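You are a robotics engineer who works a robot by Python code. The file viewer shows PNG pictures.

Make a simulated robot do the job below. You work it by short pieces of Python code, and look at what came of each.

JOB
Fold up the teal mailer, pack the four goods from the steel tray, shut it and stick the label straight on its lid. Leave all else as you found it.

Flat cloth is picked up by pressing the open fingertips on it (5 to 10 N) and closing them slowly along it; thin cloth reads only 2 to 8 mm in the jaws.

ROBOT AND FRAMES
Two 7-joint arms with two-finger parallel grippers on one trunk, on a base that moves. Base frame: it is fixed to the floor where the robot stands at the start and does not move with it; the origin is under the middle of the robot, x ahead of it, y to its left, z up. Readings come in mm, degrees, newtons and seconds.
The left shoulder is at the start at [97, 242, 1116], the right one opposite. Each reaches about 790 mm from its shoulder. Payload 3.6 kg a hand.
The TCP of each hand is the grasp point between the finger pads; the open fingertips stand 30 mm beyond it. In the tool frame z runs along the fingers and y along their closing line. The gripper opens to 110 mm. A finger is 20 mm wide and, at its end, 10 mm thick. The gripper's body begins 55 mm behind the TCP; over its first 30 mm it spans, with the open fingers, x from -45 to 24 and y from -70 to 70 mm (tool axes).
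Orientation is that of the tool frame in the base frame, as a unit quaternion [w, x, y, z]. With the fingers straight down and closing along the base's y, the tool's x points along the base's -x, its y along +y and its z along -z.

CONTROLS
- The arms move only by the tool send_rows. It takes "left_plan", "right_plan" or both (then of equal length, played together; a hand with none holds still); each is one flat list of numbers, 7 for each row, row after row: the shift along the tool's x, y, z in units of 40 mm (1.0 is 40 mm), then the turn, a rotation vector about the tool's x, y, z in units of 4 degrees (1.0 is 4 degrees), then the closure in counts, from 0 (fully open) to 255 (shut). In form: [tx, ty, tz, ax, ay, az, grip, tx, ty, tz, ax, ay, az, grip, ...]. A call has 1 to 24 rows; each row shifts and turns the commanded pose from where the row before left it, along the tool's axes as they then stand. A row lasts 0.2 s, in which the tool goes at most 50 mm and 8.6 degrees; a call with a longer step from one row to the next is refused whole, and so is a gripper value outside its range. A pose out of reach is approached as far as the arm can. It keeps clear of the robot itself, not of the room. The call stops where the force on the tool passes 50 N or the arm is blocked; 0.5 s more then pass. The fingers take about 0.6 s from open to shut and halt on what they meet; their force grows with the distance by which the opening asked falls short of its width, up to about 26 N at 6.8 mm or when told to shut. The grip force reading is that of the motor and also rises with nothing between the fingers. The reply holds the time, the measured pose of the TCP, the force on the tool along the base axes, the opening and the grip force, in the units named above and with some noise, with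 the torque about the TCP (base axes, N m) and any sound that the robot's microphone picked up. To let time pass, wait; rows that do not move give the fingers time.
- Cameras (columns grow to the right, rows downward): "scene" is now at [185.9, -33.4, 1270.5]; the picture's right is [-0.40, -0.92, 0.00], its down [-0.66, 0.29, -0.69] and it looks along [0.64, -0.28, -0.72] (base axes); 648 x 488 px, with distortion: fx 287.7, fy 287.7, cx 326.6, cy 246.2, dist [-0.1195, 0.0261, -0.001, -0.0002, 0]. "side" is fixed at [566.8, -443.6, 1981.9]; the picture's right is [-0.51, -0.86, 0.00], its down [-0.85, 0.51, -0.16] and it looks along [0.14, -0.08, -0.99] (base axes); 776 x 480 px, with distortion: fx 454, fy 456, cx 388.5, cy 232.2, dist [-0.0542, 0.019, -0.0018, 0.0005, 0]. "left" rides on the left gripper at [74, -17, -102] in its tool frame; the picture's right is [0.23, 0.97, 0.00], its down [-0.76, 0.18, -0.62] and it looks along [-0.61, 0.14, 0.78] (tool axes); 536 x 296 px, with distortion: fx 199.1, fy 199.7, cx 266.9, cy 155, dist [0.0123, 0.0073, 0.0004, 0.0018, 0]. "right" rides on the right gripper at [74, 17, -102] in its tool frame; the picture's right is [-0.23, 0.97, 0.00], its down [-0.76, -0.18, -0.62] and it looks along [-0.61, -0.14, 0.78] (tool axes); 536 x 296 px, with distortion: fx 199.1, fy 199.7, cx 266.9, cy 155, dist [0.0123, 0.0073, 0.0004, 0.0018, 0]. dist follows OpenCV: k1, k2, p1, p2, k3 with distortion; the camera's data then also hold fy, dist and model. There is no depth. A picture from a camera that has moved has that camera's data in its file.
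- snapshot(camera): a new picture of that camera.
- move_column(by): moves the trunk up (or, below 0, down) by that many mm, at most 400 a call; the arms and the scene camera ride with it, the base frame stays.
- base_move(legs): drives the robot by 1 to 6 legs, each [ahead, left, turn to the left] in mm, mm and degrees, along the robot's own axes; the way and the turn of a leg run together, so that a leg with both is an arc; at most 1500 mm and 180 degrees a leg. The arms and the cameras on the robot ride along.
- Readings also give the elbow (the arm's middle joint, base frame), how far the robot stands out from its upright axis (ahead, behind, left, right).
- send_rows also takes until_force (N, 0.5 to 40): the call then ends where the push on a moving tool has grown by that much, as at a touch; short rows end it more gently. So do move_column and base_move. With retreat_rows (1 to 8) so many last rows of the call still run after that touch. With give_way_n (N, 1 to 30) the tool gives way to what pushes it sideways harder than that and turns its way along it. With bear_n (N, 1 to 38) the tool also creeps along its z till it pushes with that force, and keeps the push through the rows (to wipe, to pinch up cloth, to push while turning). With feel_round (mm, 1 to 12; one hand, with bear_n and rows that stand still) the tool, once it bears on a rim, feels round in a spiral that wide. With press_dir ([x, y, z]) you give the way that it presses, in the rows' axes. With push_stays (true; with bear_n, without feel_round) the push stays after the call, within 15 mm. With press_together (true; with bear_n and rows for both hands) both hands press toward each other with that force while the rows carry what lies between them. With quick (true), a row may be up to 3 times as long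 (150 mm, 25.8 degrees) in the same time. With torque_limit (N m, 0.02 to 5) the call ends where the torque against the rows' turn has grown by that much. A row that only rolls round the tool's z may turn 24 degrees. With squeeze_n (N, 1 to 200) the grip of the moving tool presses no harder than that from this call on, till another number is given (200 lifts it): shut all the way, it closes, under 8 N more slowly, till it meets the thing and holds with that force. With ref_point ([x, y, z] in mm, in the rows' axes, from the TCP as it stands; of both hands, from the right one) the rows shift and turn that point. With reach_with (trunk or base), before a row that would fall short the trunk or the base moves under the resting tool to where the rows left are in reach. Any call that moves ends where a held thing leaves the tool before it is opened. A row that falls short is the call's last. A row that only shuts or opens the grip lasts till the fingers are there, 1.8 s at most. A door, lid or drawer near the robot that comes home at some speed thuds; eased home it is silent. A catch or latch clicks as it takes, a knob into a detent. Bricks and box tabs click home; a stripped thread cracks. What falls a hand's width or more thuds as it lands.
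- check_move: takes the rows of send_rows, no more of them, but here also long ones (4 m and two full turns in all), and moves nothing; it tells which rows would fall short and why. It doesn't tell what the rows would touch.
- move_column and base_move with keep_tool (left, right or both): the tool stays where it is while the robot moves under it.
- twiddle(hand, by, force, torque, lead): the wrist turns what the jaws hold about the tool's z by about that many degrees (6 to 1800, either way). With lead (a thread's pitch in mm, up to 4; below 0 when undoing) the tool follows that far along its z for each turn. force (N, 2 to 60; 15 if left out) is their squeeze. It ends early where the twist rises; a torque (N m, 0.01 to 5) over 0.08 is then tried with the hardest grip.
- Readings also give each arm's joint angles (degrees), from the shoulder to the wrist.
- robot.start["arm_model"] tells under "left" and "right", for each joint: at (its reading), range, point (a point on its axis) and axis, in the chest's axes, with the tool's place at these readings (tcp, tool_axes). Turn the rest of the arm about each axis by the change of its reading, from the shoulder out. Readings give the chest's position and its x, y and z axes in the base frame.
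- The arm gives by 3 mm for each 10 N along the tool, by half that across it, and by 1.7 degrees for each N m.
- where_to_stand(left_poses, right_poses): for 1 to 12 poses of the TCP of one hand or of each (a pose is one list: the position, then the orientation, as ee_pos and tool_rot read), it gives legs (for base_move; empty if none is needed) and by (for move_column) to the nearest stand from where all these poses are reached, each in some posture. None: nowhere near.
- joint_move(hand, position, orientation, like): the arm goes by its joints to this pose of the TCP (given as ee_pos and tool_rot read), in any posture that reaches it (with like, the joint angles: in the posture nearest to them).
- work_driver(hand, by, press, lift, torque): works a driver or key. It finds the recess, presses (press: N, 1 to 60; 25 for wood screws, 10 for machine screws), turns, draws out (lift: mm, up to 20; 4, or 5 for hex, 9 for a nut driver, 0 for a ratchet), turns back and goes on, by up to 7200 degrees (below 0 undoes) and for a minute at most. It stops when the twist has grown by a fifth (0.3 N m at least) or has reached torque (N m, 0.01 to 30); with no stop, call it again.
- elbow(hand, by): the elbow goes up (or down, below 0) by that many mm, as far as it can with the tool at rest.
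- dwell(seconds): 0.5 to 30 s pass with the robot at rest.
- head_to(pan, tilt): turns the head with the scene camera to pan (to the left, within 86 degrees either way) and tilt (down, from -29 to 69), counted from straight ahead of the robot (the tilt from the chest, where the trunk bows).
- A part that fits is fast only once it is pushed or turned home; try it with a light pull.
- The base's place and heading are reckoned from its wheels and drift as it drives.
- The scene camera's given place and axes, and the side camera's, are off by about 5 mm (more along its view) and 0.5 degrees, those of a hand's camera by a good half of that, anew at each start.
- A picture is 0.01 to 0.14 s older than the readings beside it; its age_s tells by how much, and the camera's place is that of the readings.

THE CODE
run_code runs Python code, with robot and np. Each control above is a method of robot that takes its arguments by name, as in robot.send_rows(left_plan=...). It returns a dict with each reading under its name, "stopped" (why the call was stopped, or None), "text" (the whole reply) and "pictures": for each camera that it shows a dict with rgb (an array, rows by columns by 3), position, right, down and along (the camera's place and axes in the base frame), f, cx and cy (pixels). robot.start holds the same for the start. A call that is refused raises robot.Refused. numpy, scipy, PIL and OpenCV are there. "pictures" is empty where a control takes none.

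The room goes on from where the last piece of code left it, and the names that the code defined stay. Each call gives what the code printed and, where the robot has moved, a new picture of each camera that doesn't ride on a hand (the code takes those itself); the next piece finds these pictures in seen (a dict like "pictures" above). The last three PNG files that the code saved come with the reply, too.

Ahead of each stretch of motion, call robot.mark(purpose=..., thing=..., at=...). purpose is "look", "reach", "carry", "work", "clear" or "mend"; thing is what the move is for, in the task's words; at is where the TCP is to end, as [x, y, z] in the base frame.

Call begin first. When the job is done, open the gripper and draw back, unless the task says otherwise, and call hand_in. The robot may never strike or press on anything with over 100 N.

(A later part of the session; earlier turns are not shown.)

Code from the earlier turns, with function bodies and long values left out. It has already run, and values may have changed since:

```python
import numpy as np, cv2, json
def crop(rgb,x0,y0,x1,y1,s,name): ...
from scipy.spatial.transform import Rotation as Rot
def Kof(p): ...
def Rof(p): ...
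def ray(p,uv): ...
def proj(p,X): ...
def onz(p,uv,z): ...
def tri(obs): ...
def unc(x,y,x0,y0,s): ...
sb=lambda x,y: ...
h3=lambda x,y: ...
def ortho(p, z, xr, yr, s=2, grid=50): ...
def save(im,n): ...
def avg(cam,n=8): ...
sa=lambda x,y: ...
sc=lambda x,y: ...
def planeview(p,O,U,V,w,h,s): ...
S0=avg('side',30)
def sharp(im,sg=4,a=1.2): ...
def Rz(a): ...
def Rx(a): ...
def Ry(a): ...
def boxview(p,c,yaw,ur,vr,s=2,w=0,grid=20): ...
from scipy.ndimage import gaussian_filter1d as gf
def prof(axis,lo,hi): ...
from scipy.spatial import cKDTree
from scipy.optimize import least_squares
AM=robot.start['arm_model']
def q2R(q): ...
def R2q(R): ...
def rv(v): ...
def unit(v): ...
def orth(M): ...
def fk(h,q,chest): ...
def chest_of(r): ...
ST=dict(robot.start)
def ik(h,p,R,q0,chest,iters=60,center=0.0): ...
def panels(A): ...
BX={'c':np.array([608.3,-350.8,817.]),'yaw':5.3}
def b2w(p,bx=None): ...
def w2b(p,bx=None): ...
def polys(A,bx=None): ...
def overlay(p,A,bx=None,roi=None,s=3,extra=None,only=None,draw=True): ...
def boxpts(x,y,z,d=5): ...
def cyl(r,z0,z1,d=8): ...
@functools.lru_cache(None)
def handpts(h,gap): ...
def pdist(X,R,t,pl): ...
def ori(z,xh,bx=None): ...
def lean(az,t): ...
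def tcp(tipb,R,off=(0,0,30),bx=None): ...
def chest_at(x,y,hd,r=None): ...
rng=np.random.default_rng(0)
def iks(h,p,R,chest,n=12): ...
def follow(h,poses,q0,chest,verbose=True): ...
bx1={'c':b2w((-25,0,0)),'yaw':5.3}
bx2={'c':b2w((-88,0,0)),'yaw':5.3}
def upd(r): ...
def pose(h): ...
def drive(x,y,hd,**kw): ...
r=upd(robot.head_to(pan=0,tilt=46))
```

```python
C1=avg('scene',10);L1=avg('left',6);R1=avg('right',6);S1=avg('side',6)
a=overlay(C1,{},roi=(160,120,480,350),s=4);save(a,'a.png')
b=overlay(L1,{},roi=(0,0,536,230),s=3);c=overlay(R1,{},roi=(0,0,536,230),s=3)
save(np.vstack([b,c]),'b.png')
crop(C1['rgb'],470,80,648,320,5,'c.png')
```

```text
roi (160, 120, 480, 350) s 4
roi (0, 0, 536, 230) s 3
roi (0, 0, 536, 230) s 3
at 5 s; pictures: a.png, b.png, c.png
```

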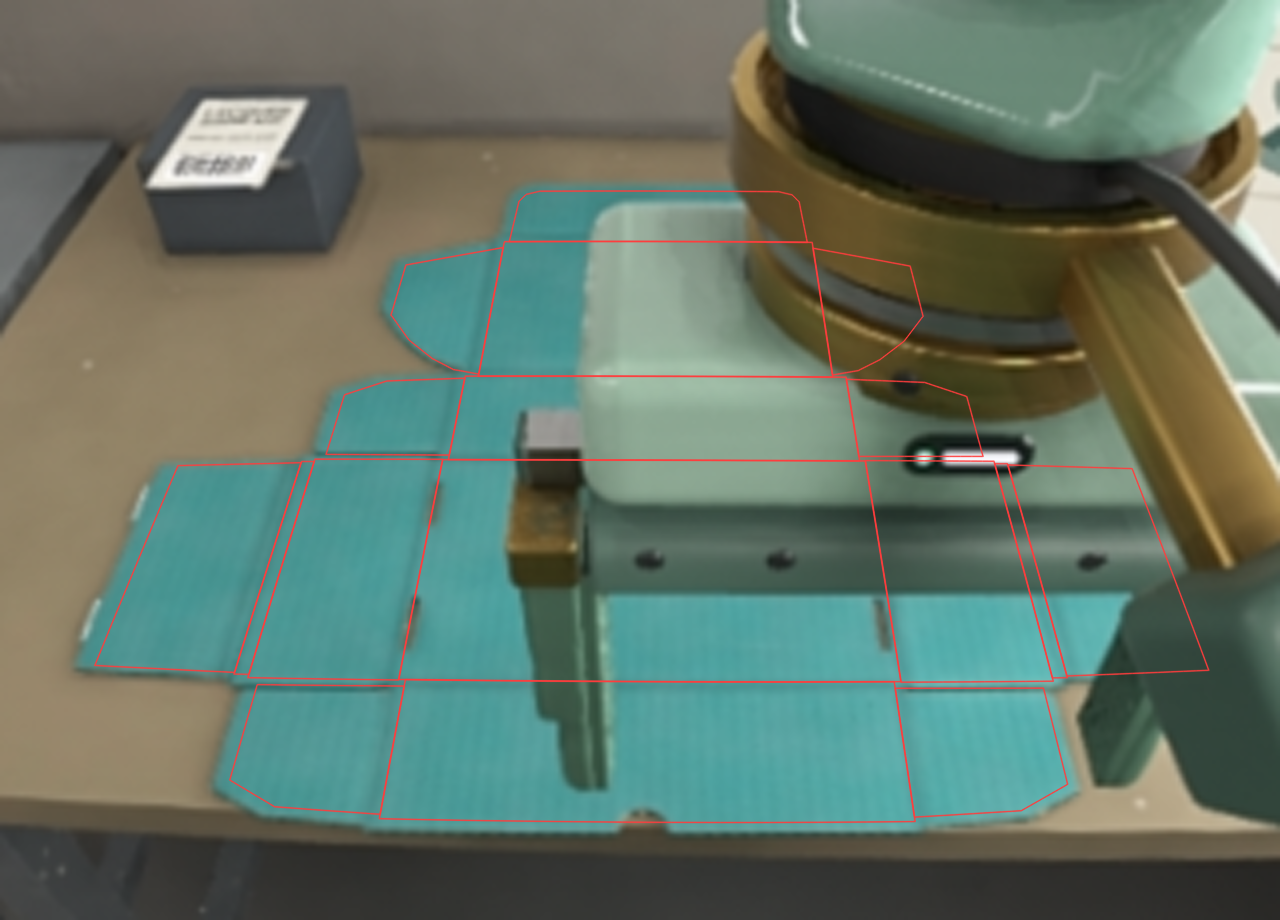

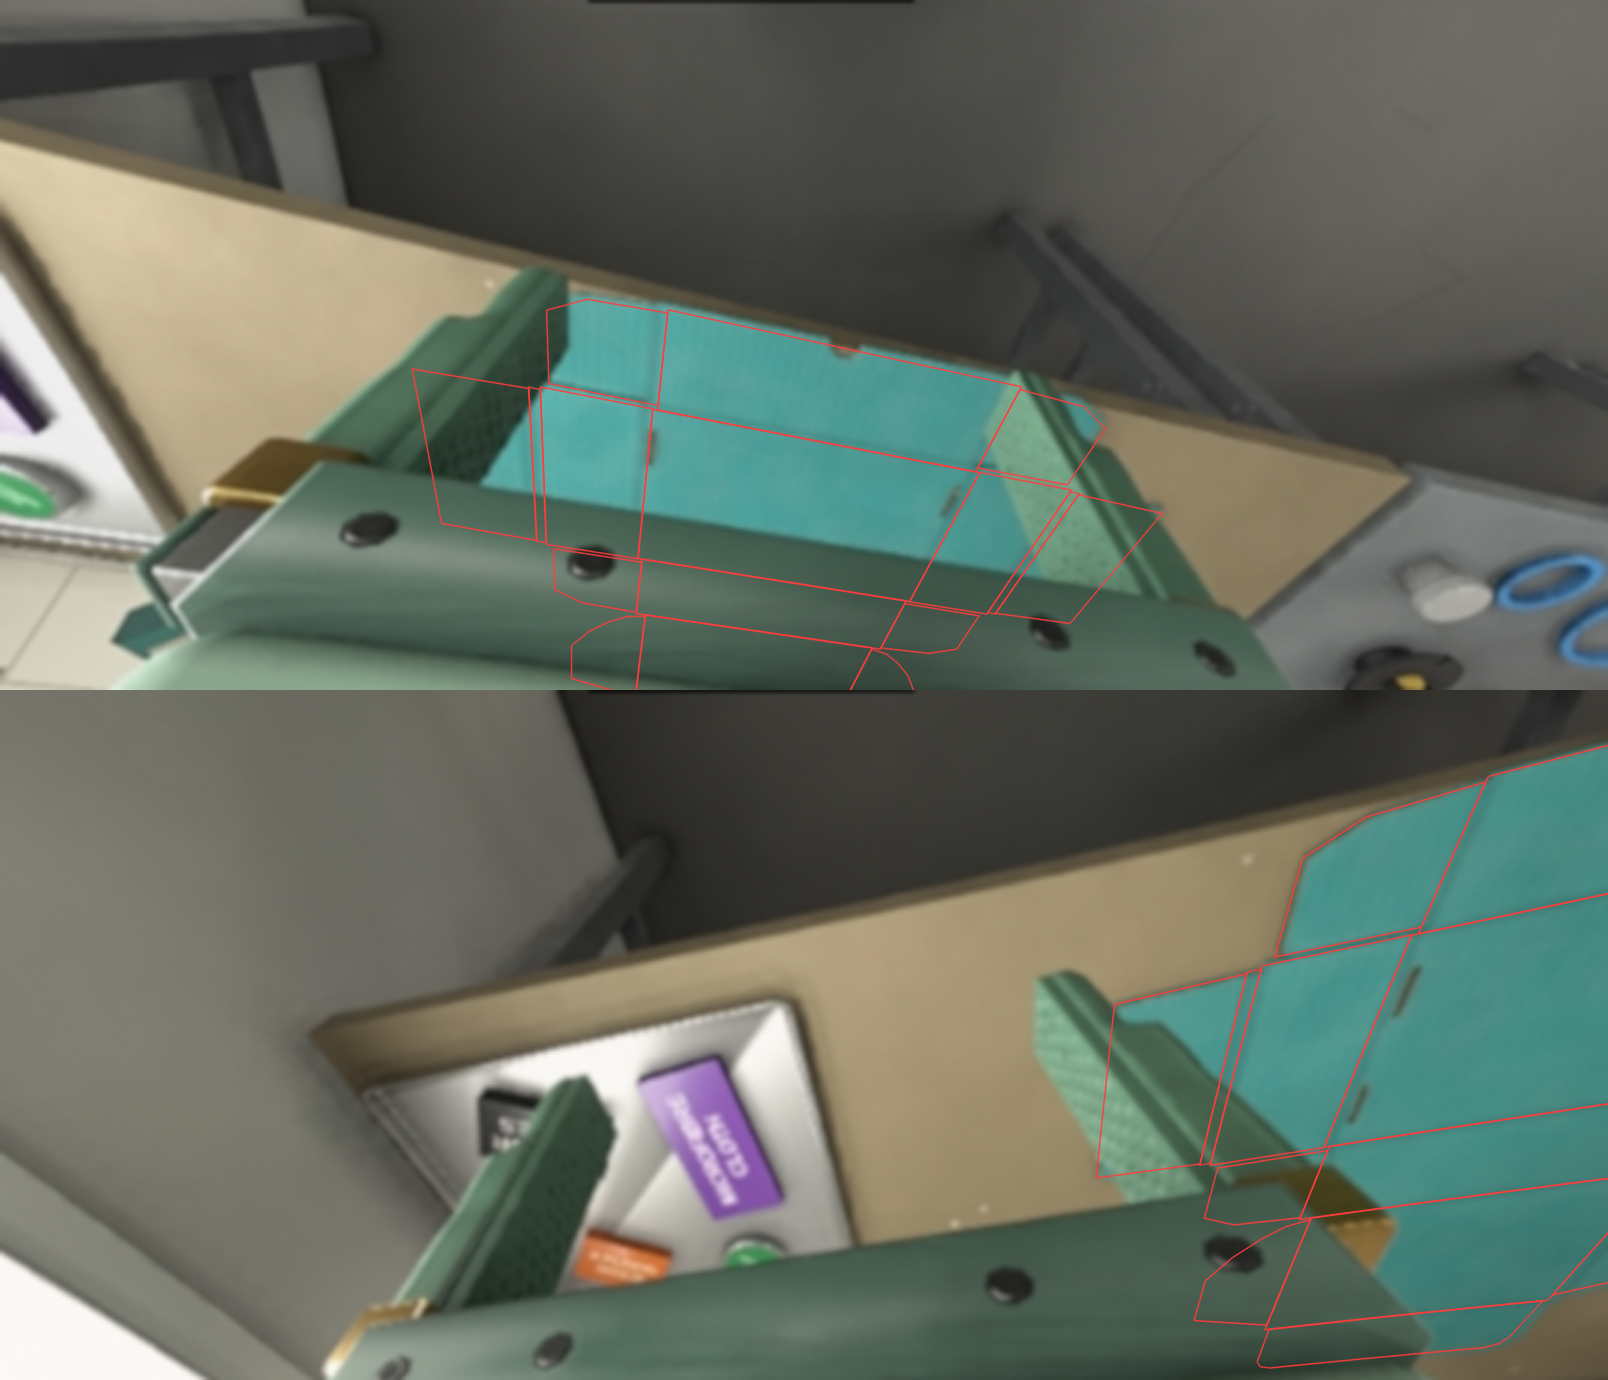

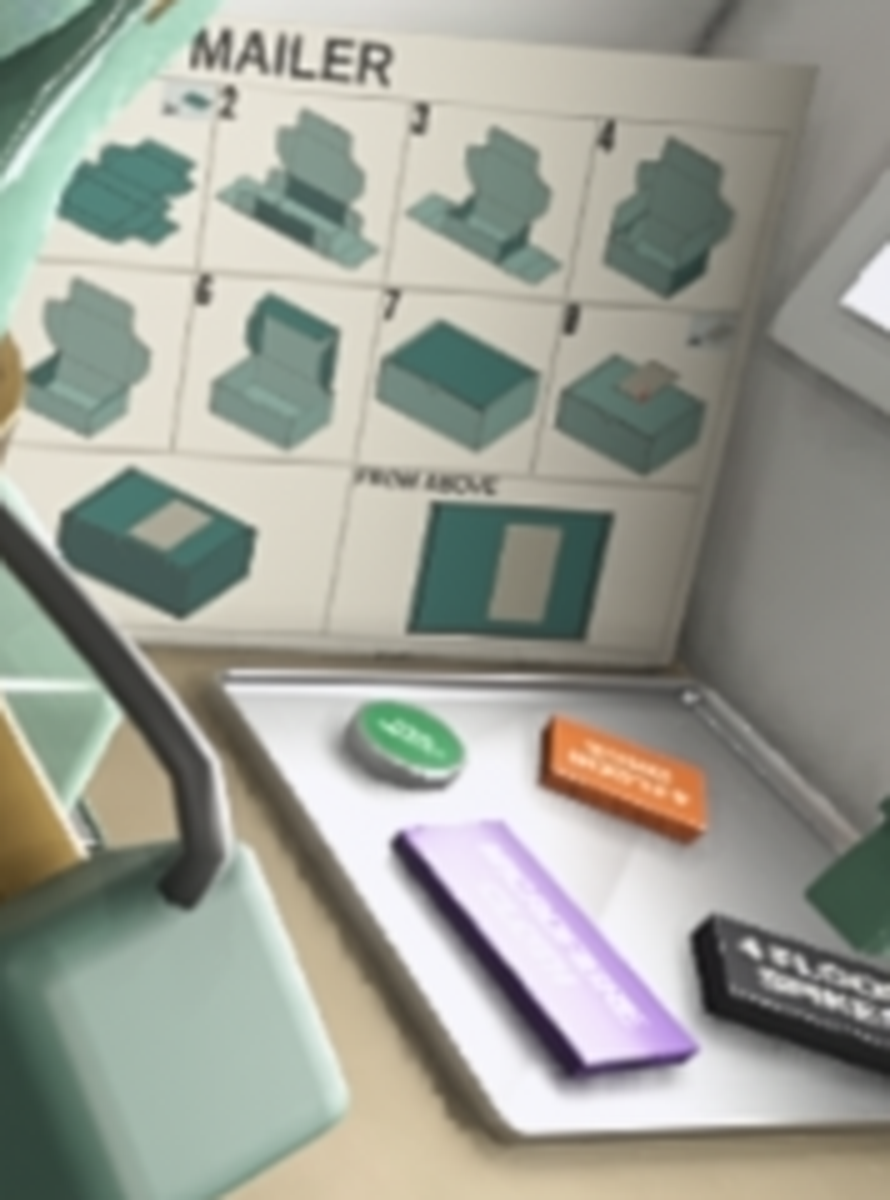

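```python
from scipy.interpolate import PchipInterpolator
from scipy.spatial.transform import RotationSpline, Slerp
GR={'left':0,'right':0}
def g2c(gap): return float(np.clip(255*(1-gap/110.),0,255))
def curve(start,wps,smooth=True):
    P=np.array([start[0]]+[w[0] for w in wps]); Rs=Rot.from_matrix([start[1]]+[w[1] for w in wps]); G=np.array([start[2]]+[w[2] for w in wps],float)
    return P,Rs,G
def seglen(P,Rs,v,w):
    return np.array([max(np.linalg.norm(P[i+1]-P[i])/v,np.degrees((Rs[i].inv()*Rs[i+1]).magnitude())/w,1e-3) for i in range(len(P)-1)])
def sample(P,Rs,G,T,n,smooth,ease):
    s=np.linspace(0,1,n+1)
    if ease and n>3: s=0.55*s+0.45*(3*s*s-2*s**3)
    t=np.clip(s*T[-1],0,T[-1])
    Pp=PchipInterpolator(T,P)(t) if smooth and len(P)>2 else np.array([np.interp(t,T,P[:,i]) for i in range(3)]).T
    return Pp,Slerp(T,Rs)(t).as_matrix(),np.interp(t,T,G)
def mkpath(W,v=35,w=7,smooth=True,ease=True,start=None,sync=False,n=None):
    cs={}
    for h,wps in W.items():
        st=(start or {}).get(h) or (pose(h)+(GR[h],))
        wps=[(np.array(x[0],float),x[1],(x[2] if len(x)>2 else None)) for x in wps]
        g=st[2]; w2=[]
        for x in wps: g=g if x[2] is None else x[2]; w2.append((x[0],x[1],g))
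        P,Rs,G=curve(st,w2); cs[h]=[P,Rs,G,seglen(P,Rs,v,w)]
    if sync:
        m=np.max([c[3] for c in cs.values()],0)
        for c in cs.values(): c[3]=m
    n=n or max(1,int(np.ceil(max(c[3].sum() for c in cs.values()))))
    while True:
        out={h:sample(c[0],c[1],c[2],np.r_[0,np.cumsum(c[3])],n,smooth,ease) for h,c in cs.items()}
        ok=True
        for P,R,G in out.values():
            if np.linalg.norm(np.diff(P,axis=0),axis=1).max()>49.5 or np.degrees((Rot.from_matrix(R[:-1]).inv()*Rot.from_matrix(R[1:])).magnitude()).max()>8.5: ok=False
        if ok: return out
        n+=1
def torows(P,R,G):
    return [[*map(float,R[i].T@(P[i+1]-P[i])/40),*map(float,np.degrees(Rot.from_matrix(R[i].T@R[i+1]).as_rotvec())/4),float(round(G[i+1]))] for i in range(len(P)-1)]
def brief(r):
    s='t=%.1f stopped=%s'%(r['clock'],r['stopped'])
    for h in('left','right'):
        p,R=pose(h); s+='\n %s tcp %s tip(box) %s F(box) %s gap %s gf %s q %s'%(h[0],p,w2b(p+R[:,2]*30),np.array(r[h+'_force'])@Rz(BX['yaw']),r[h+'_finger_gap'],r[h+'_finger_force'],np.round(r[h+'_joint angles']).astype(int))
    known=('clock','left_','right_','trunk travel','robot x','stands out','chest','head pan')
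    for l in r['text'].split('\n'):
        if not l.startswith(known) or 'mean' in l: s+='\n | '+l
    print(s)
CMD={}
def run(path,hold=0,quiet=False,**kw):
    rows={h:torows(*x) for h,x in path.items()}
    for h in rows: rows[h]+=[[0,0,0,0,0,0,rows[h][-1][6]]]*hold
    n=len(next(iter(rows.values()))); k=int(np.ceil(n/24)); m=int(np.ceil(n/k))
    for i in range(0,n,m):
        r=upd(robot.send_rows(**{h+'_plan':[x for row in rows[h][i:i+m] for x in row] for h in rows},**kw))
        for h in rows: GR[h]=rows[h][min(i+m,n)-1][6]
        if r['stopped']: break
    for h,(P,R,G) in path.items(): CMD[h]=(P[-1],R[-1],GR[h]) if not r['stopped'] else pose(h)+(GR[h],)
    if not quiet: brief(r)
    return r
def check(path):
    pl={}
    for h,(P,R,G) in path.items():
        idx=np.unique(np.round(np.linspace(0,len(P)-1,min(len(P),25))).astype(int))
        pl[h+'_plan']=[x for row in torows(P[idx],R[idx],G[idx]) for x in row]
    r=robot.check_move(**pl); print('rows',len(P)-1,'check:',r['text']); return r
def clear(path,A,bx=None,other=None,step=1,thr=12):
    """least distance of fingers / body to each panel, table and other hand along a path"""
    res={}; n=len(next(iter(path.values()))[0])
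    for i in list(range(0,n,step))+[n-1]:
        Ai=A(i/(n-1)) if callable(A) else A; pn=panels(Ai); allp={}
        for h in('left','right'):
            if h in path: p,R,g=path[h][0][i],path[h][1][i],path[h][2][i]
            else: p,R,g=(other or pose(h)+(GR[h],))
            F,B=handpts(h,int(round(110*(1-g/255)))); allp[h]=np.vstack([F,B])@R.T+p
            if h not in path: continue
            for nm,X in(('fing',F),('body',B)):
                Xw=X@R.T+p; Xb=w2b(Xw,bx)
                for k,(Rp,t,pl) in pn.items():
                    d=pdist(Xb,Rp,t,pl).min(); key=(h[0],nm,k)
                    if d<res.get(key,(thr,))[0]: res[key]=(round(float(d),1),i)
                e=(Xw-TE)@Rz(4.0); d=np.hypot(np.maximum(-e[:,0],0),np.maximum(e[:,2],0)).min()
                if d<res.get((h[0],nm,'table'),(thr,))[0]: res[(h[0],nm,'table')]=(round(float(d),1),i)
        d=cKDTree(allp['left']).query(allp['right'][::3])[0].min()
        if d<res.get('hands',(60,))[0]: res['hands']=(round(float(d),1),i)
    print('near:',res)
TE=b2w((-146,0,-1))
Rh=ori(lean(0,0),(-1,0,0)); Ra=ori(lean(180,35),(-1,0,0))
W={'right':[(tcp((25,-70,25),Rh),Rh,255)],'left':[(tcp((-225,60,40),Ra),Ra,255)]}
pa=mkpath(W); check(pa); clear(pa,{})
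```

```text
rows 14 check: left hand would fall short: row 7, 8, 9, 10, 11, 12, 13, 14 (row 7: the arm would meet the robot's body; short by 5.0 mm and 1.0 degrees; the last pose is in reach with the trunk moved by 50.0 mm; with reach_with the robot looks for a place from which the rows are in reach)
near: {}
at 5 s; pictures: scene, side
```

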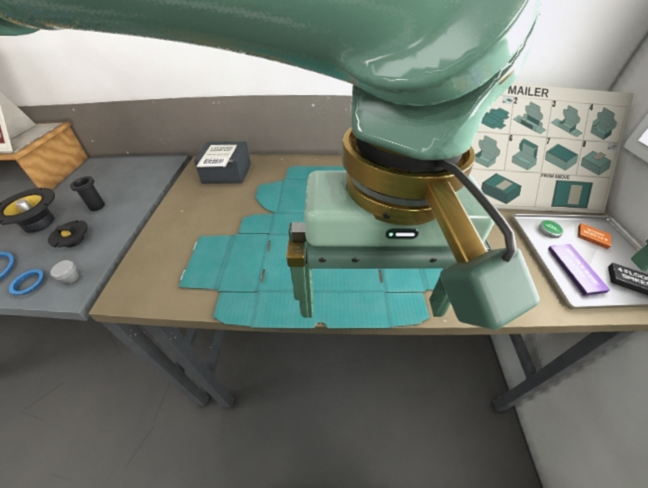

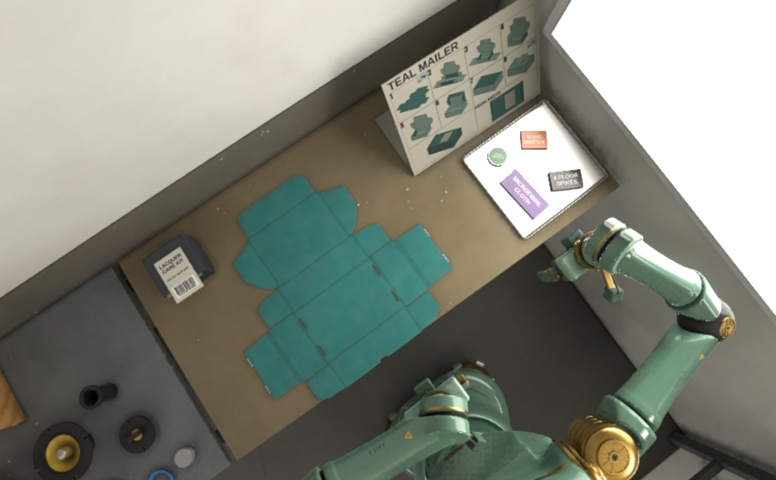

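```python
for az,t,xh,v in [(180,35,(-1,0,0),60),(180,30,(-1,0,0),70),(170,35,(-1,1,0),70),(180,35,(0,1,0),70)]:
    Ra=ori(lean(az,t),xh)
    W={'left':[(tcp((-175,v,50),Ra),Ra,255),(tcp((-168,v,-15),Ra),Ra,255),(tcp((-160,v,30),Ra),Ra,255),(tcp((-85,v,55),Ra),Ra,255)]}
    print(az,t,xh); pa=mkpath(W); check(pa)
```

```text
180 35 (-1, 0, 0)
rows 12 check: every row is in reach
180 30 (-1, 0, 0)
rows 12 check: every row is in reach
170 35 (-1, 1, 0)
rows 15 check: every row is in reach
180 35 (0, 1, 0)
rows 20 check: every row is in reach
at 5 s; pictures: scene, side
```

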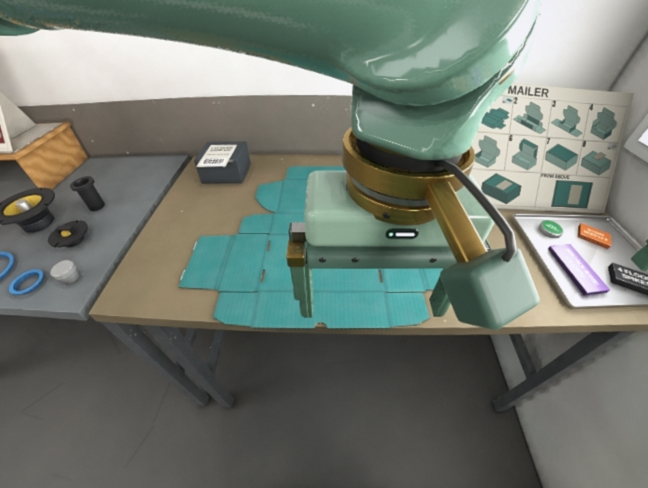

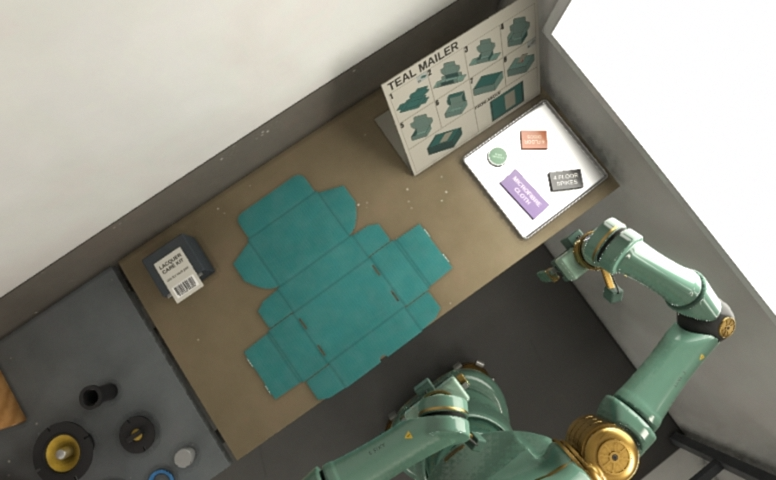

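```python
Ra=ori(lean(180,35),(-1,0,0))
W={'right':[(tcp((10,-70,22),Rh),Rh,255)],'left':[(tcp((-174,65,25),Ra),Ra,255)]}
pa=mkpath(W); clear(pa,{})
robot.mark(purpose='reach',thing='teal mailer',at=W['right'][0][0].tolist())
r=run(pa)
print([W[h][0][0] for h in W])
L2=avg('left',4);R2=avg('right',4);C2=avg('scene',6)
save(np.vstack([overlay(L2,{},roi=(0,0,536,230),s=2.5),overlay(R2,{},roi=(0,0,536,230),s=2.5)]),'b.png')
```

```text
near: {}
t=7.9 stopped=None
 l tcp [ 412.2 -303.5  867.1] tip(box) [-173.8   65.3   25.5] F(box) [-0.2 -0.5 -0.3] gap 0.0 gf 19.5 q [ 117   14 -124  138   77  -98  163]
 r tcp [ 622.4 -418.1  870.2] tip(box) [  7.8 -68.4  23.2] F(box) [-0.1 -0.1 -0.2] gap 0.0 gf 20.0 q [  85   10  -69   66  109 -122   94]
 | left joints allow a turn about the tool's z of: [350.0, -10.0]
 | right joints allow a turn about the tool's z of: [80.0, -270.0]
[array([ 624.7, -419.6,  869. ]), array([ 411.9, -303.7,  866.6])]
roi (0, 0, 536, 230) s 2.5
roi (0, 0, 536, 230) s 2.5
at 8 s; pictures: scene, side, b.png
```

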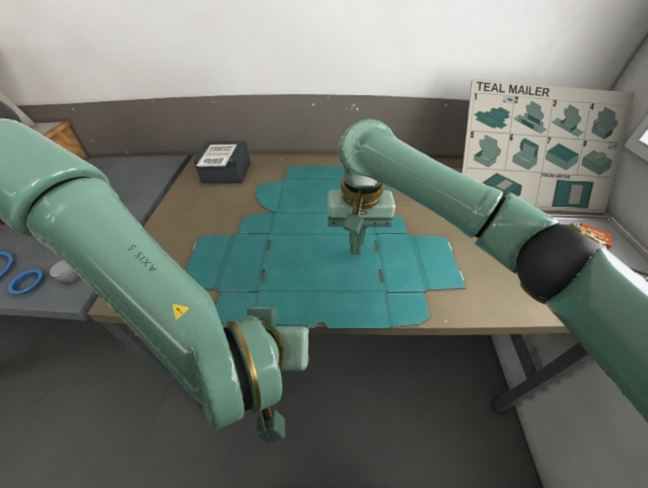

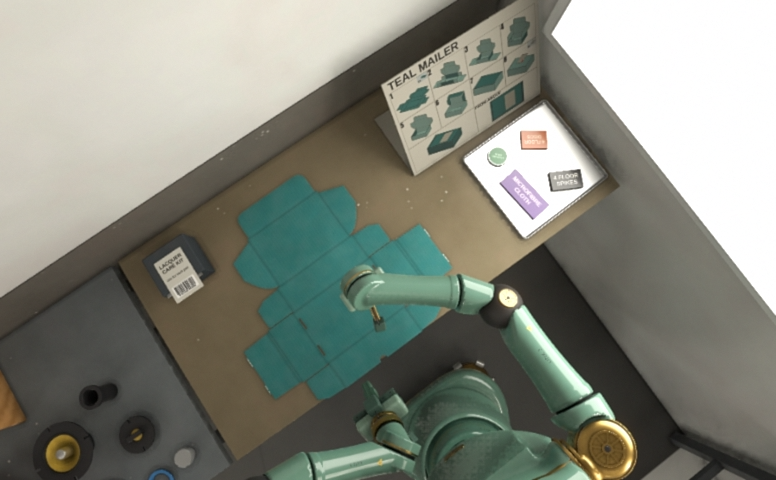

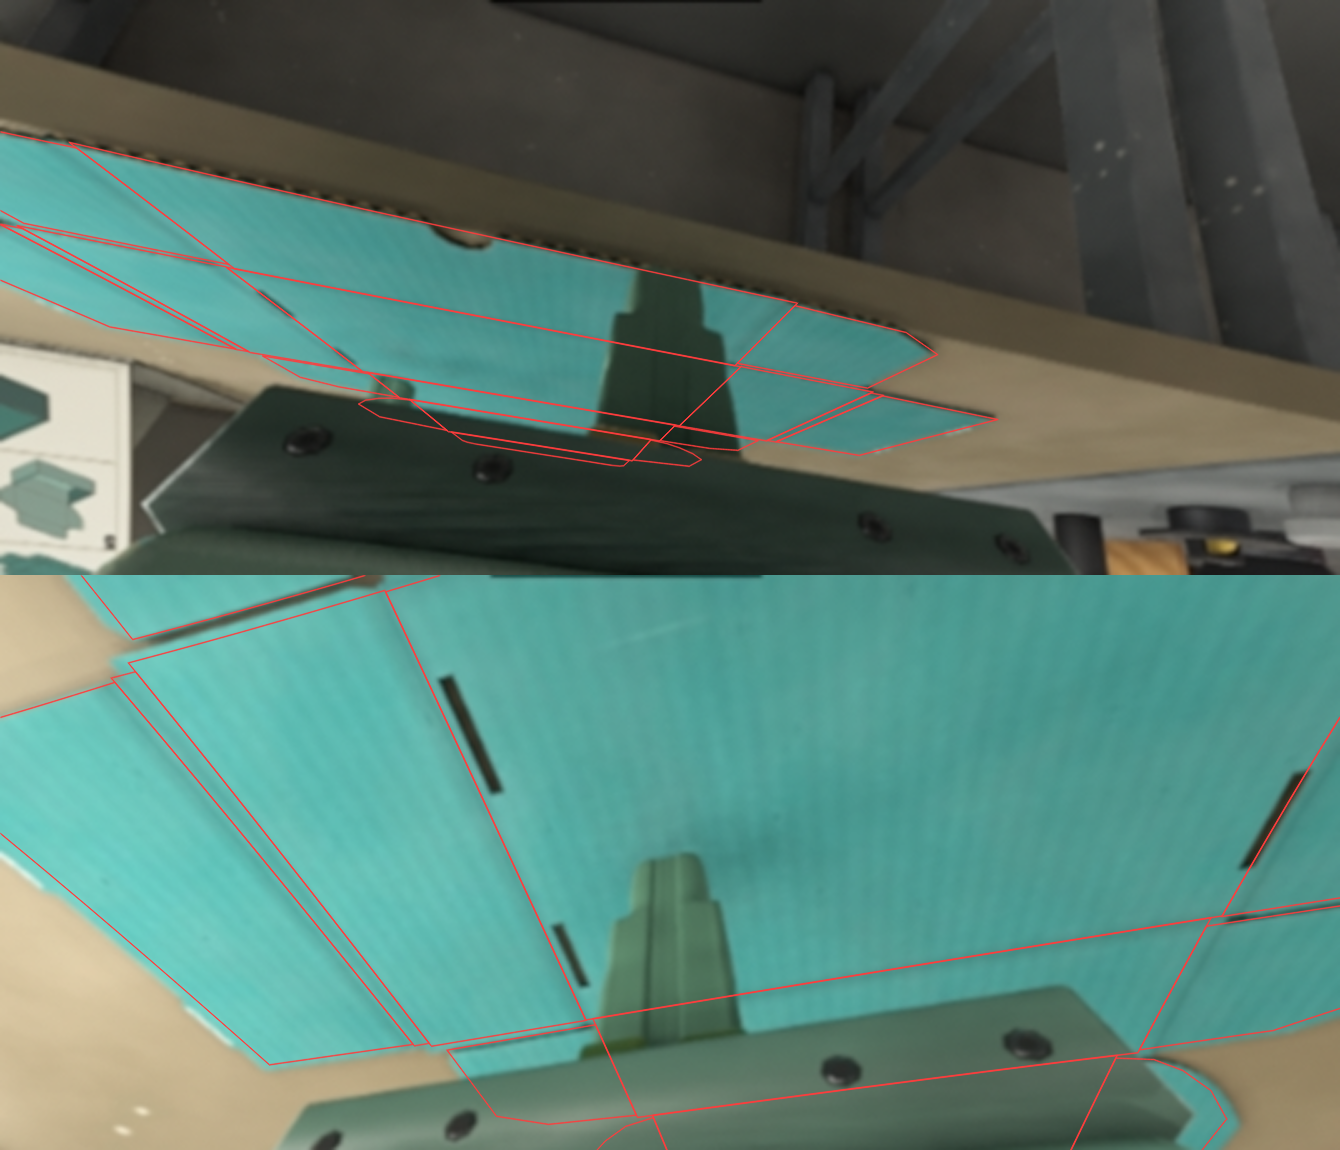

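```python
W={'right':[(tcp((8,-69,6),Rh),Rh),(tcp((8,-69,-6),Rh),Rh)],'left':[(tcp((-169,65,-14),Ra),Ra),(tcp((-169,65,-14),Ra),Ra)]}
p1=mkpath({h:W[h][:1] for h in W},v=15); 
robot.mark(purpose='reach',thing='teal mailer',at=tcp((8,-69,0),Rh).tolist())
r=run(p1)
r=run(mkpath({'right':W['right'][1:]},v=2,ease=False),until_force=4)
print(r['text'])
```

```text
t=9.6 stopped=None
 l tcp [ 416.3 -303.   826.9] tip(box) [-169.5   65.3  -14.6] F(box) [0.  0.2 0.1] gap 0.0 gf 19.4 q [ 102   19 -121  134   70 -106  159]
 r tcp [ 623.6 -420.   854.2] tip(box) [  8.8 -70.2   7.2] F(box) [-0.6  0.6 -0.3] gap 0.0 gf 20.3 q [  83    9  -69   65  105 -119   91]
 | left joints allow a turn about the tool's z of: [350.0, -100.0]
 | right joints allow a turn about the tool's z of: [80.0, -260.0]
t=10.7 stopped=stopped in row 3 (right hand): the force on the tool changed by as much as was asked; the commanded pose now lies on the row's line, as far along as the tool got
 l tcp [ 416.1 -303.2  827. ] tip(box) [-169.7   65.1  -14.5] F(box) [ 0.2  0.7 -0.3] gap 0.0 gf 19.1 q [ 102   19 -121  134   70 -106  159]
 r tcp [ 624.5 -419.6  852.4] tip(box) [  9.8 -69.9   5.4] F(box) [-0.5 -0.4  1.5] gap 0.0 gf 20.0 q [  83    9  -69   64  105 -119   90]
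 | right joints allow a turn about the tool's z of: [80.0, -260.0]
 | stopped in row 3 (right hand): the force on the tool changed by as much as was asked; the commanded pose now lies on the row's line, as far along as the tool got
clock: 10.7
left_ee_pos: [416.1, -303.2, 827.0]
left_tool_rot: [0.302, -0.041, 0.952, 0.014]
left_force: [0.1, 0.7, -0.3]
left_wrist_torque: [-0.02, 0.0, -0.01]
left_finger_gap: 0.0
left_finger_force: 19.1
left_joint angles: [101.8, 19.0, -120.8, 133.6, 70.5, -106.2, 158.7]
left_elbow: [386.7, -60.8, 1100.8]
right_ee_pos: [624.5, -419.6, 852.4]
right_tool_rot: [0.0, -0.047, 0.999, 0.002]
right_force: [-0.5, -0.4, 1.5]
right_wrist_torque: [-0.03, 0.01, -0.05]
right_finger_gap: 0.0
right_finger_force: 20.0
right_joint angles: [82.7, 9.3, -68.9, 64.4, 105.3, -118.9, 90.4]
right_elbow: [439.7, -643.3, 1022.6]
right joints allow a turn about the tool's z of: [80.0, -260.0]
trunk travel left (down, up): [-234.0, 529.0]
robot x, y, heading: [20.7, -416.4, 5.4]
stands out: [653.0, 272.0, 394.0, 342.0]
chest position: [98.5, -409.5, 1121.1]
chest axes: [[0.9724, 0.0943, -0.2135], [-0.0965, 0.9953, 0.0], [0.2125, 0.0206, 0.9769]]
head pan, tilt: [0.0, 46.0]
stopped in row 3 (right hand): the force on the tool changed by as much as was asked; the commanded pose now lies on the row's line, as far along as the tool got
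at 11 s; pictures: scene, side
```

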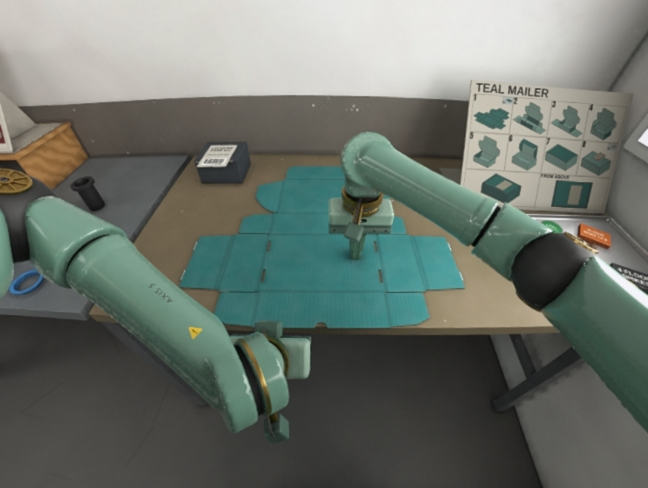

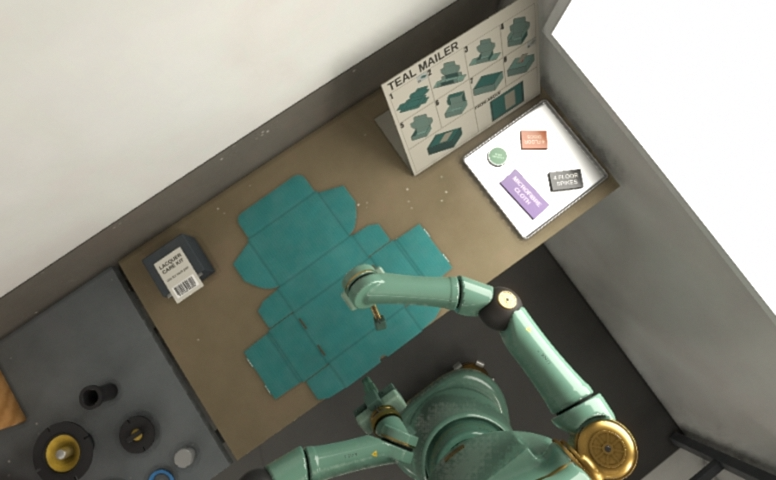

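```python
from scipy.ndimage import map_coordinates
C3=avg('scene',8);R3=avg('right',4);L3=avg('left',4)
def outline_samples():
    E=[]
    for s in(1,-1):
        for a,b in [((-151.7,s*15),(-151.7,s*115)),((-83,s*190),(-132,s*190)),((83,s*190),(132,s*190)),((-74,s*208),(-71.5,s*273)),((74,s*208),(71.5,s*273)),((-24,s*276.2),(24,s*276.2)),((56,s*276.2),(69,s*276.2)),((-56,s*276.2),(-69,s*276.2)),((220,s*175.5),(270,s*175.5)),((274,s*172),(292,s*116)),((306,s*106),(352,s*104.5)),((370.5,0),(370.5,s*86))]:
            a=np.array(a,float);b=np.array(b,float);n=max(2,int(np.linalg.norm(b-a)/8))
            for t in np.linspace(0,1,n):
                p=a+(b-a)*t; d=unit(b-a); nn=np.array([-d[1],d[0]])
                E.append((p,nn))
    pn=panels({}); out=[]
    for p,nn in E:
        q=np.array([[*(p+nn*4),0]]); ins=min(pdist(q,*v)[0] for v in pn.values())<0.5
        out.append((np.r_[p,0],np.r_[-nn if ins else nn,0]))
    return np.array([o[0] for o in out]),np.array([o[1] for o in out])
EP,EN=outline_samples()
def tealness(p):
    f=p['rgb'].astype(float); return ((f[...,1]+f[...,2])/2-f[...,0])/(f.mean(2)+25)
def find_edges(p,bx,rng_px=6,EP=EP,EN=EN):
    T=tealness(p); f=p['rgb'].astype(float); Tl=(f[...,1]+f[...,2])/2-f[...,0]; H,W=T.shape
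    uv=proj(p,b2w(EP,bx)); tang=np.cross(EN,[0,0,1]); ut=proj(p,b2w(EP+tang,bx))-uv; un=proj(p,b2w(EP+EN,bx))-uv
    n=np.c_[-ut[:,1],ut[:,0]]; n/=np.linalg.norm(n,axis=1)[:,None]+1e-9; n*=np.sign((n*un).sum(1))[:,None]
    out=[]; ss=np.arange(-rng_px-3,rng_px+3.01,.25)
    for i in range(len(uv)):
        if not(10<uv[i,0]<W-10 and 10<uv[i,1]<H-10): continue
        c=(uv[i]+ss[:,None]*n[i])[:,::-1].T
        t=map_coordinates(T,c,order=1); tl=map_coordinates(Tl,c,order=1); gb=map_coordinates(f[...,1]-f[...,2],c,order=1)
        d=-gf(tl,2,order=1); k=12+np.argmax(d[12:-12])
        if t[k-12]>0.33 and t[k+12]<0.05 and gb[k-12]<16:
            w=np.maximum(d[k-8:k+9],0)**2; out.append((i,uv[i]+n[i]*(w@ss[k-8:k+9]/w.sum()),n[i]))
    return out
CAL={k:np.zeros(6) for k in('scene','side','left','right')}
def cal(p,name,x=None):
    x=CAL[name] if x is None else x; R=Rof(p); q=dict(p)
    q['position']=np.array(p['position'])+R.T@x[:3]; R2=rv(np.radians(x[3:])).T@R
    q['right'],q['down'],q['along']=R2; return q
views=[('side',S0),('scene',C3),('scene',C1),('left',L1),('right',R1),('right',R2),('right',R3),('left',L2)]
names=list(CAL); x=np.r_[608.3,-350.8,822.4,5.3,1.0,np.zeros(24)]
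def un(x): return {'c':x[:3],'yaw':x[3]},x[4],{n:x[5+6*i:11+6*i] for i,n in enumerate(names)}
for it in range(4):
    bx,sc_,cl=un(x); obs=[find_edges(cal(p,n,cl[n]),bx,6 if it<2 else 3,EP*sc_) for n,p in views]
    def res(x):
        bx,sc_,cl=un(x); r=[]
        for (n,p),ob in zip(views,obs):
            if not ob: continue
            idx=[o[0] for o in ob]; uv=proj(cal(p,n,cl[n]),b2w(EP[idx]*sc_,bx))
            r+=list(((uv-np.array([o[1] for o in ob]))*np.array([o[2] for o in ob])).sum(1)/1.5)
        for n in names:
            k=1 if n in('scene','side') else .5; r+=list(cl[n]/(np.array([5,5,9,.5,.5,.5])*k))
        return np.r_[r,(x[2]-822.4)/.7,(x[4]-1)/.01]
    so=least_squares(res,x,loss='soft_l1',x_scale=np.r_[1,1,1,.1,.002,[1,1,1,.1,.1,.1]*4]); x=so.x
    print([len(o) for o in obs],np.round(x[:5],3).tolist(),np.std(so.fun)*1.5)
bx,sc_,cl=un(x)
for n in names: print(n,np.round(cl[n],2).tolist())
```

```text
[148, 124, 101, 23, 27, 23, 17, 67] [605.015, -352.021, 822.303, 5.542, 0.998] 0.3467928436861456
[150, 124, 102, 25, 29, 25, 19, 68] [605.055, -352.143, 822.296, 5.585, 0.998] 0.2706604715028401
[151, 124, 102, 25, 29, 25, 19, 68] [605.016, -352.148, 822.297, 5.588, 0.998] 0.27121374945406895
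[151, 124, 102, 25, 29, 25, 19, 68] [605.011, -352.137, 822.297, 5.589, 0.998] 0.27077657864520327
scene [1.3, 0.1, 12.38, 0.09, 0.13, -0.15]
side [0.8, 0.31, -3.14, -0.05, 0.09, -0.12]
left [1.18, 2.83, -2.43, -0.2, 0.01, -0.0]
right [-1.2, -0.41, -2.12, -0.03, -0.08, 0.14]
at 11 s; pictures: none, as the robot has not moved
```

```python
for n in names: CAL[n]=cl[n]
BX={'c':np.array([605.0,-352.1,821.2]),'yaw':5.6}
TE=b2w((-146,0,-1.2))
def look(cam,n=4): return cal(avg(cam,n),cam)
def shift(h,d_box,n,pre=0,post=0,grip=None):
    p,R=pose(h); t=R.T@(Rz(BX['yaw'])@np.array(d_box,float))/40/n; g=GR[h] if grip is None else grip
    GR[h]=g
    return [0,0,0,0,0,0,g]*pre+[*map(float,t),0,0,0,g]*n+[0,0,0,0,0,0,g]*post
p,R=pose('left'); print('left tip',w2b(p+R[:,2]*30),'front corner',w2b(p+R@[-10,0,30]))
p0=pose('right')[0]
robot.mark(purpose='work',thing='teal mailer',at=(p0+Rz(5.6)@[-13,0,0]).tolist())
r=upd(robot.send_rows(right_plan=shift('right',(-13,0,0),3,2,2),bear_n=7,push_stays=True)); brief(r)
def fitpose(views,bx0,sel=None,rng=(8,4,3)):
    x=np.r_[bx0['c'][:2],bx0['yaw']]; m=np.ones(len(EP),bool) if sel is None else sel(EP); P_=EP[m]*0.998+[0,0,1.1]; N_=EN[m]
    mk=lambda x:{'c':np.r_[x[:2],bx0['c'][2]],'yaw':x[2]}
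    for rr in rng:
        obs=[find_edges(p,mk(x),rr,P_,N_) for p in views]
        def res(x):
            r=[]
            for p,ob in zip(views,obs):
                if ob: r+=list(((proj(p,b2w(P_[[o[0] for o in ob]],mk(x)))-np.array([o[1] for o in ob]))*np.array([o[2] for o in ob])).sum(1))
            return np.array(r)
        so=least_squares(res,x,loss='cauchy',f_scale=.7); x=so.x
    print('fit',np.round(x,2).tolist(),[len(o) for o in obs],'med res %.2f'%np.median(np.abs(so.fun)))
    return mk(x)
BX=fitpose([look('scene'),look('side')],{'c':b2w((-13,0,0)),'yaw':5.6})
p,R=pose('left'); print('left tip',w2b(p+R[:,2]*30),'front corner',w2b(p+R@[-10,0,30]))
save(overlay(look('left'),{},roi=(130,30,430,230),s=3),'a.png')
```

```text
left tip [-165.9   67.   -18.7] front corner [-157.8   66.9  -12.9]
t=12.5 stopped=None
 l tcp [ 416.  -303.1  826.9] tip(box) [-166.    67.1  -18.8] F(box) [-0.5  0.2  0.3] gap 0.0 gf 19.7 q [ 102   19 -121  134   70 -106  159]
 r tcp [ 611.9 -421.3  852.7] tip(box) [  0.2 -69.4   1.5] F(box) [ 2.1 -0.1  7.2] gap 0.0 gf 20.4 q [  82   11  -70   69  106 -120   94]
 | left_mean force: [0.1, 0.16, -0.05]
 | right_mean force: [2.72, 0.11, 7.96]
 | right joints allow a turn about the tool's z of: [80.0, -270.0]
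fit [596.31, -353.05, 4.98] [115, 137] med res 0.12
left tip [-158.    65.4  -18.8] front corner [-149.8   65.4  -13. ]
roi (130, 30, 430, 230) s 3
at 13 s; pictures: scene, side, a.png
```

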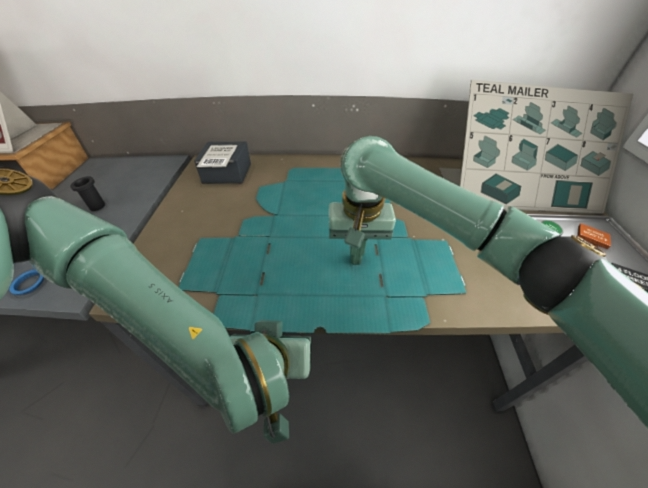

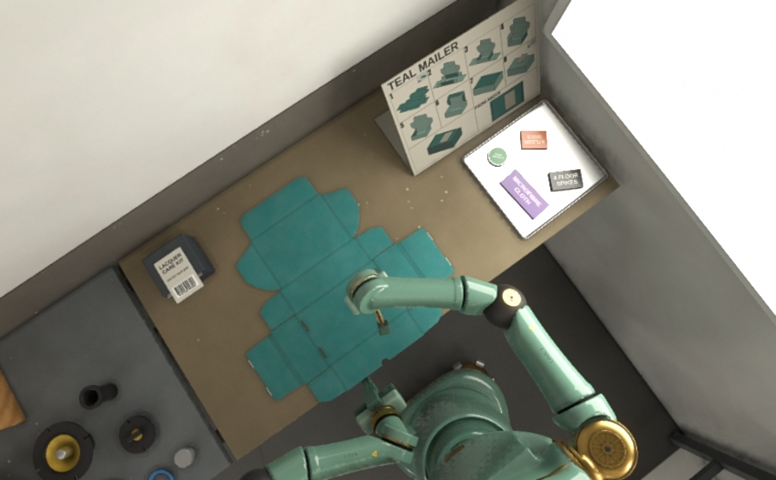

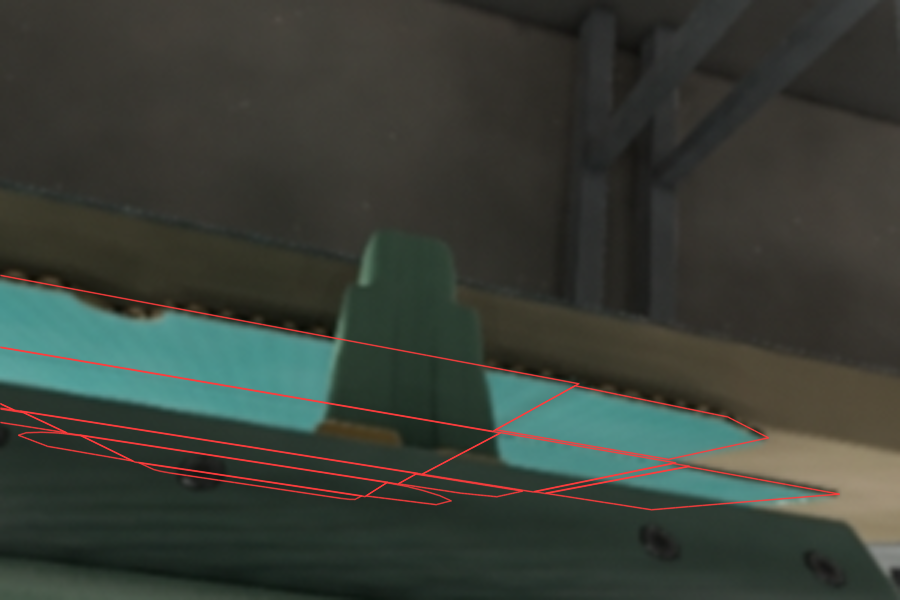

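```python
Ra=ori(lean(180,35),(-1,0,0))
def Qfront(al,v=65):
    a=np.radians(al); e=np.array([-np.cos(a),0,np.sin(a)]); n=np.array([np.sin(a),0,np.cos(a)]); C=np.array([-76.7,v,0])
    if al<=55: return C+75*e-1.1*n+np.interp(al,[0,20,55],[14,15,22])*np.array([.574,0,-.819])
    return C+53*e-1.1*n
als=[0,10,20,30,42,55,68,80,92,105]
W={'left':[(tcp(Qfront(a),Ra,(-10,0,30)),Ra) for a in als]}
pa=mkpath(W,v=8); check(pa); clear(pa,{'F':105},thr=8)
robot.mark(purpose='work',thing='front wall of the teal mailer',at=W['left'][-1][0].tolist())
r=run(pa,hold=5)
Cc,Sc,Lc,Rc=look('scene'),look('side'),look('left'),look('right')
save(overlay(Cc,{'F':105},roi=(170,190,480,350),s=4),'a.png')
save(np.vstack([overlay(Lc,{'F':105},roi=(0,0,536,230),s=2),overlay(Rc,{'F':105},roi=(0,0,536,230),s=2)]),'b.png')
```

```text
rows 16 check: every row is in reach
near: {('l', 'fing', 'table'): (6.3, 3), 'hands': (42.8, 16), ('l', 'fing', 'F'): (1.1, 16)}
t=16.8 stopped=None
 l tcp [ 500.5 -294.5  891.9] tip(box) [-73.2  66.9  46.1] F(box) [-3.3  4.2 -1.4] gap 0.0 gf 19.5 q [ 109   25 -111  123   79  -95  135]
 r tcp [ 611.8 -421.7  853.9] tip(box) [  9.6 -69.7   2.7] F(box) [ 5.3 -2.5  6.6] gap 0.0 gf 19.9 q [  82   11  -70   69  106 -120   94]
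 | left_mean force: [-2.98, 3.87, -1.3]
 | right_mean force: [4.58, -1.8, 6.72]
 | left joints allow a turn about the tool's z of: [320.0, -40.0]
roi (170, 190, 480, 350) s 4
roi (0, 0, 536, 230) s 2
roi (0, 0, 536, 230) s 2
at 17 s; pictures: scene, side, a.png, b.png
```

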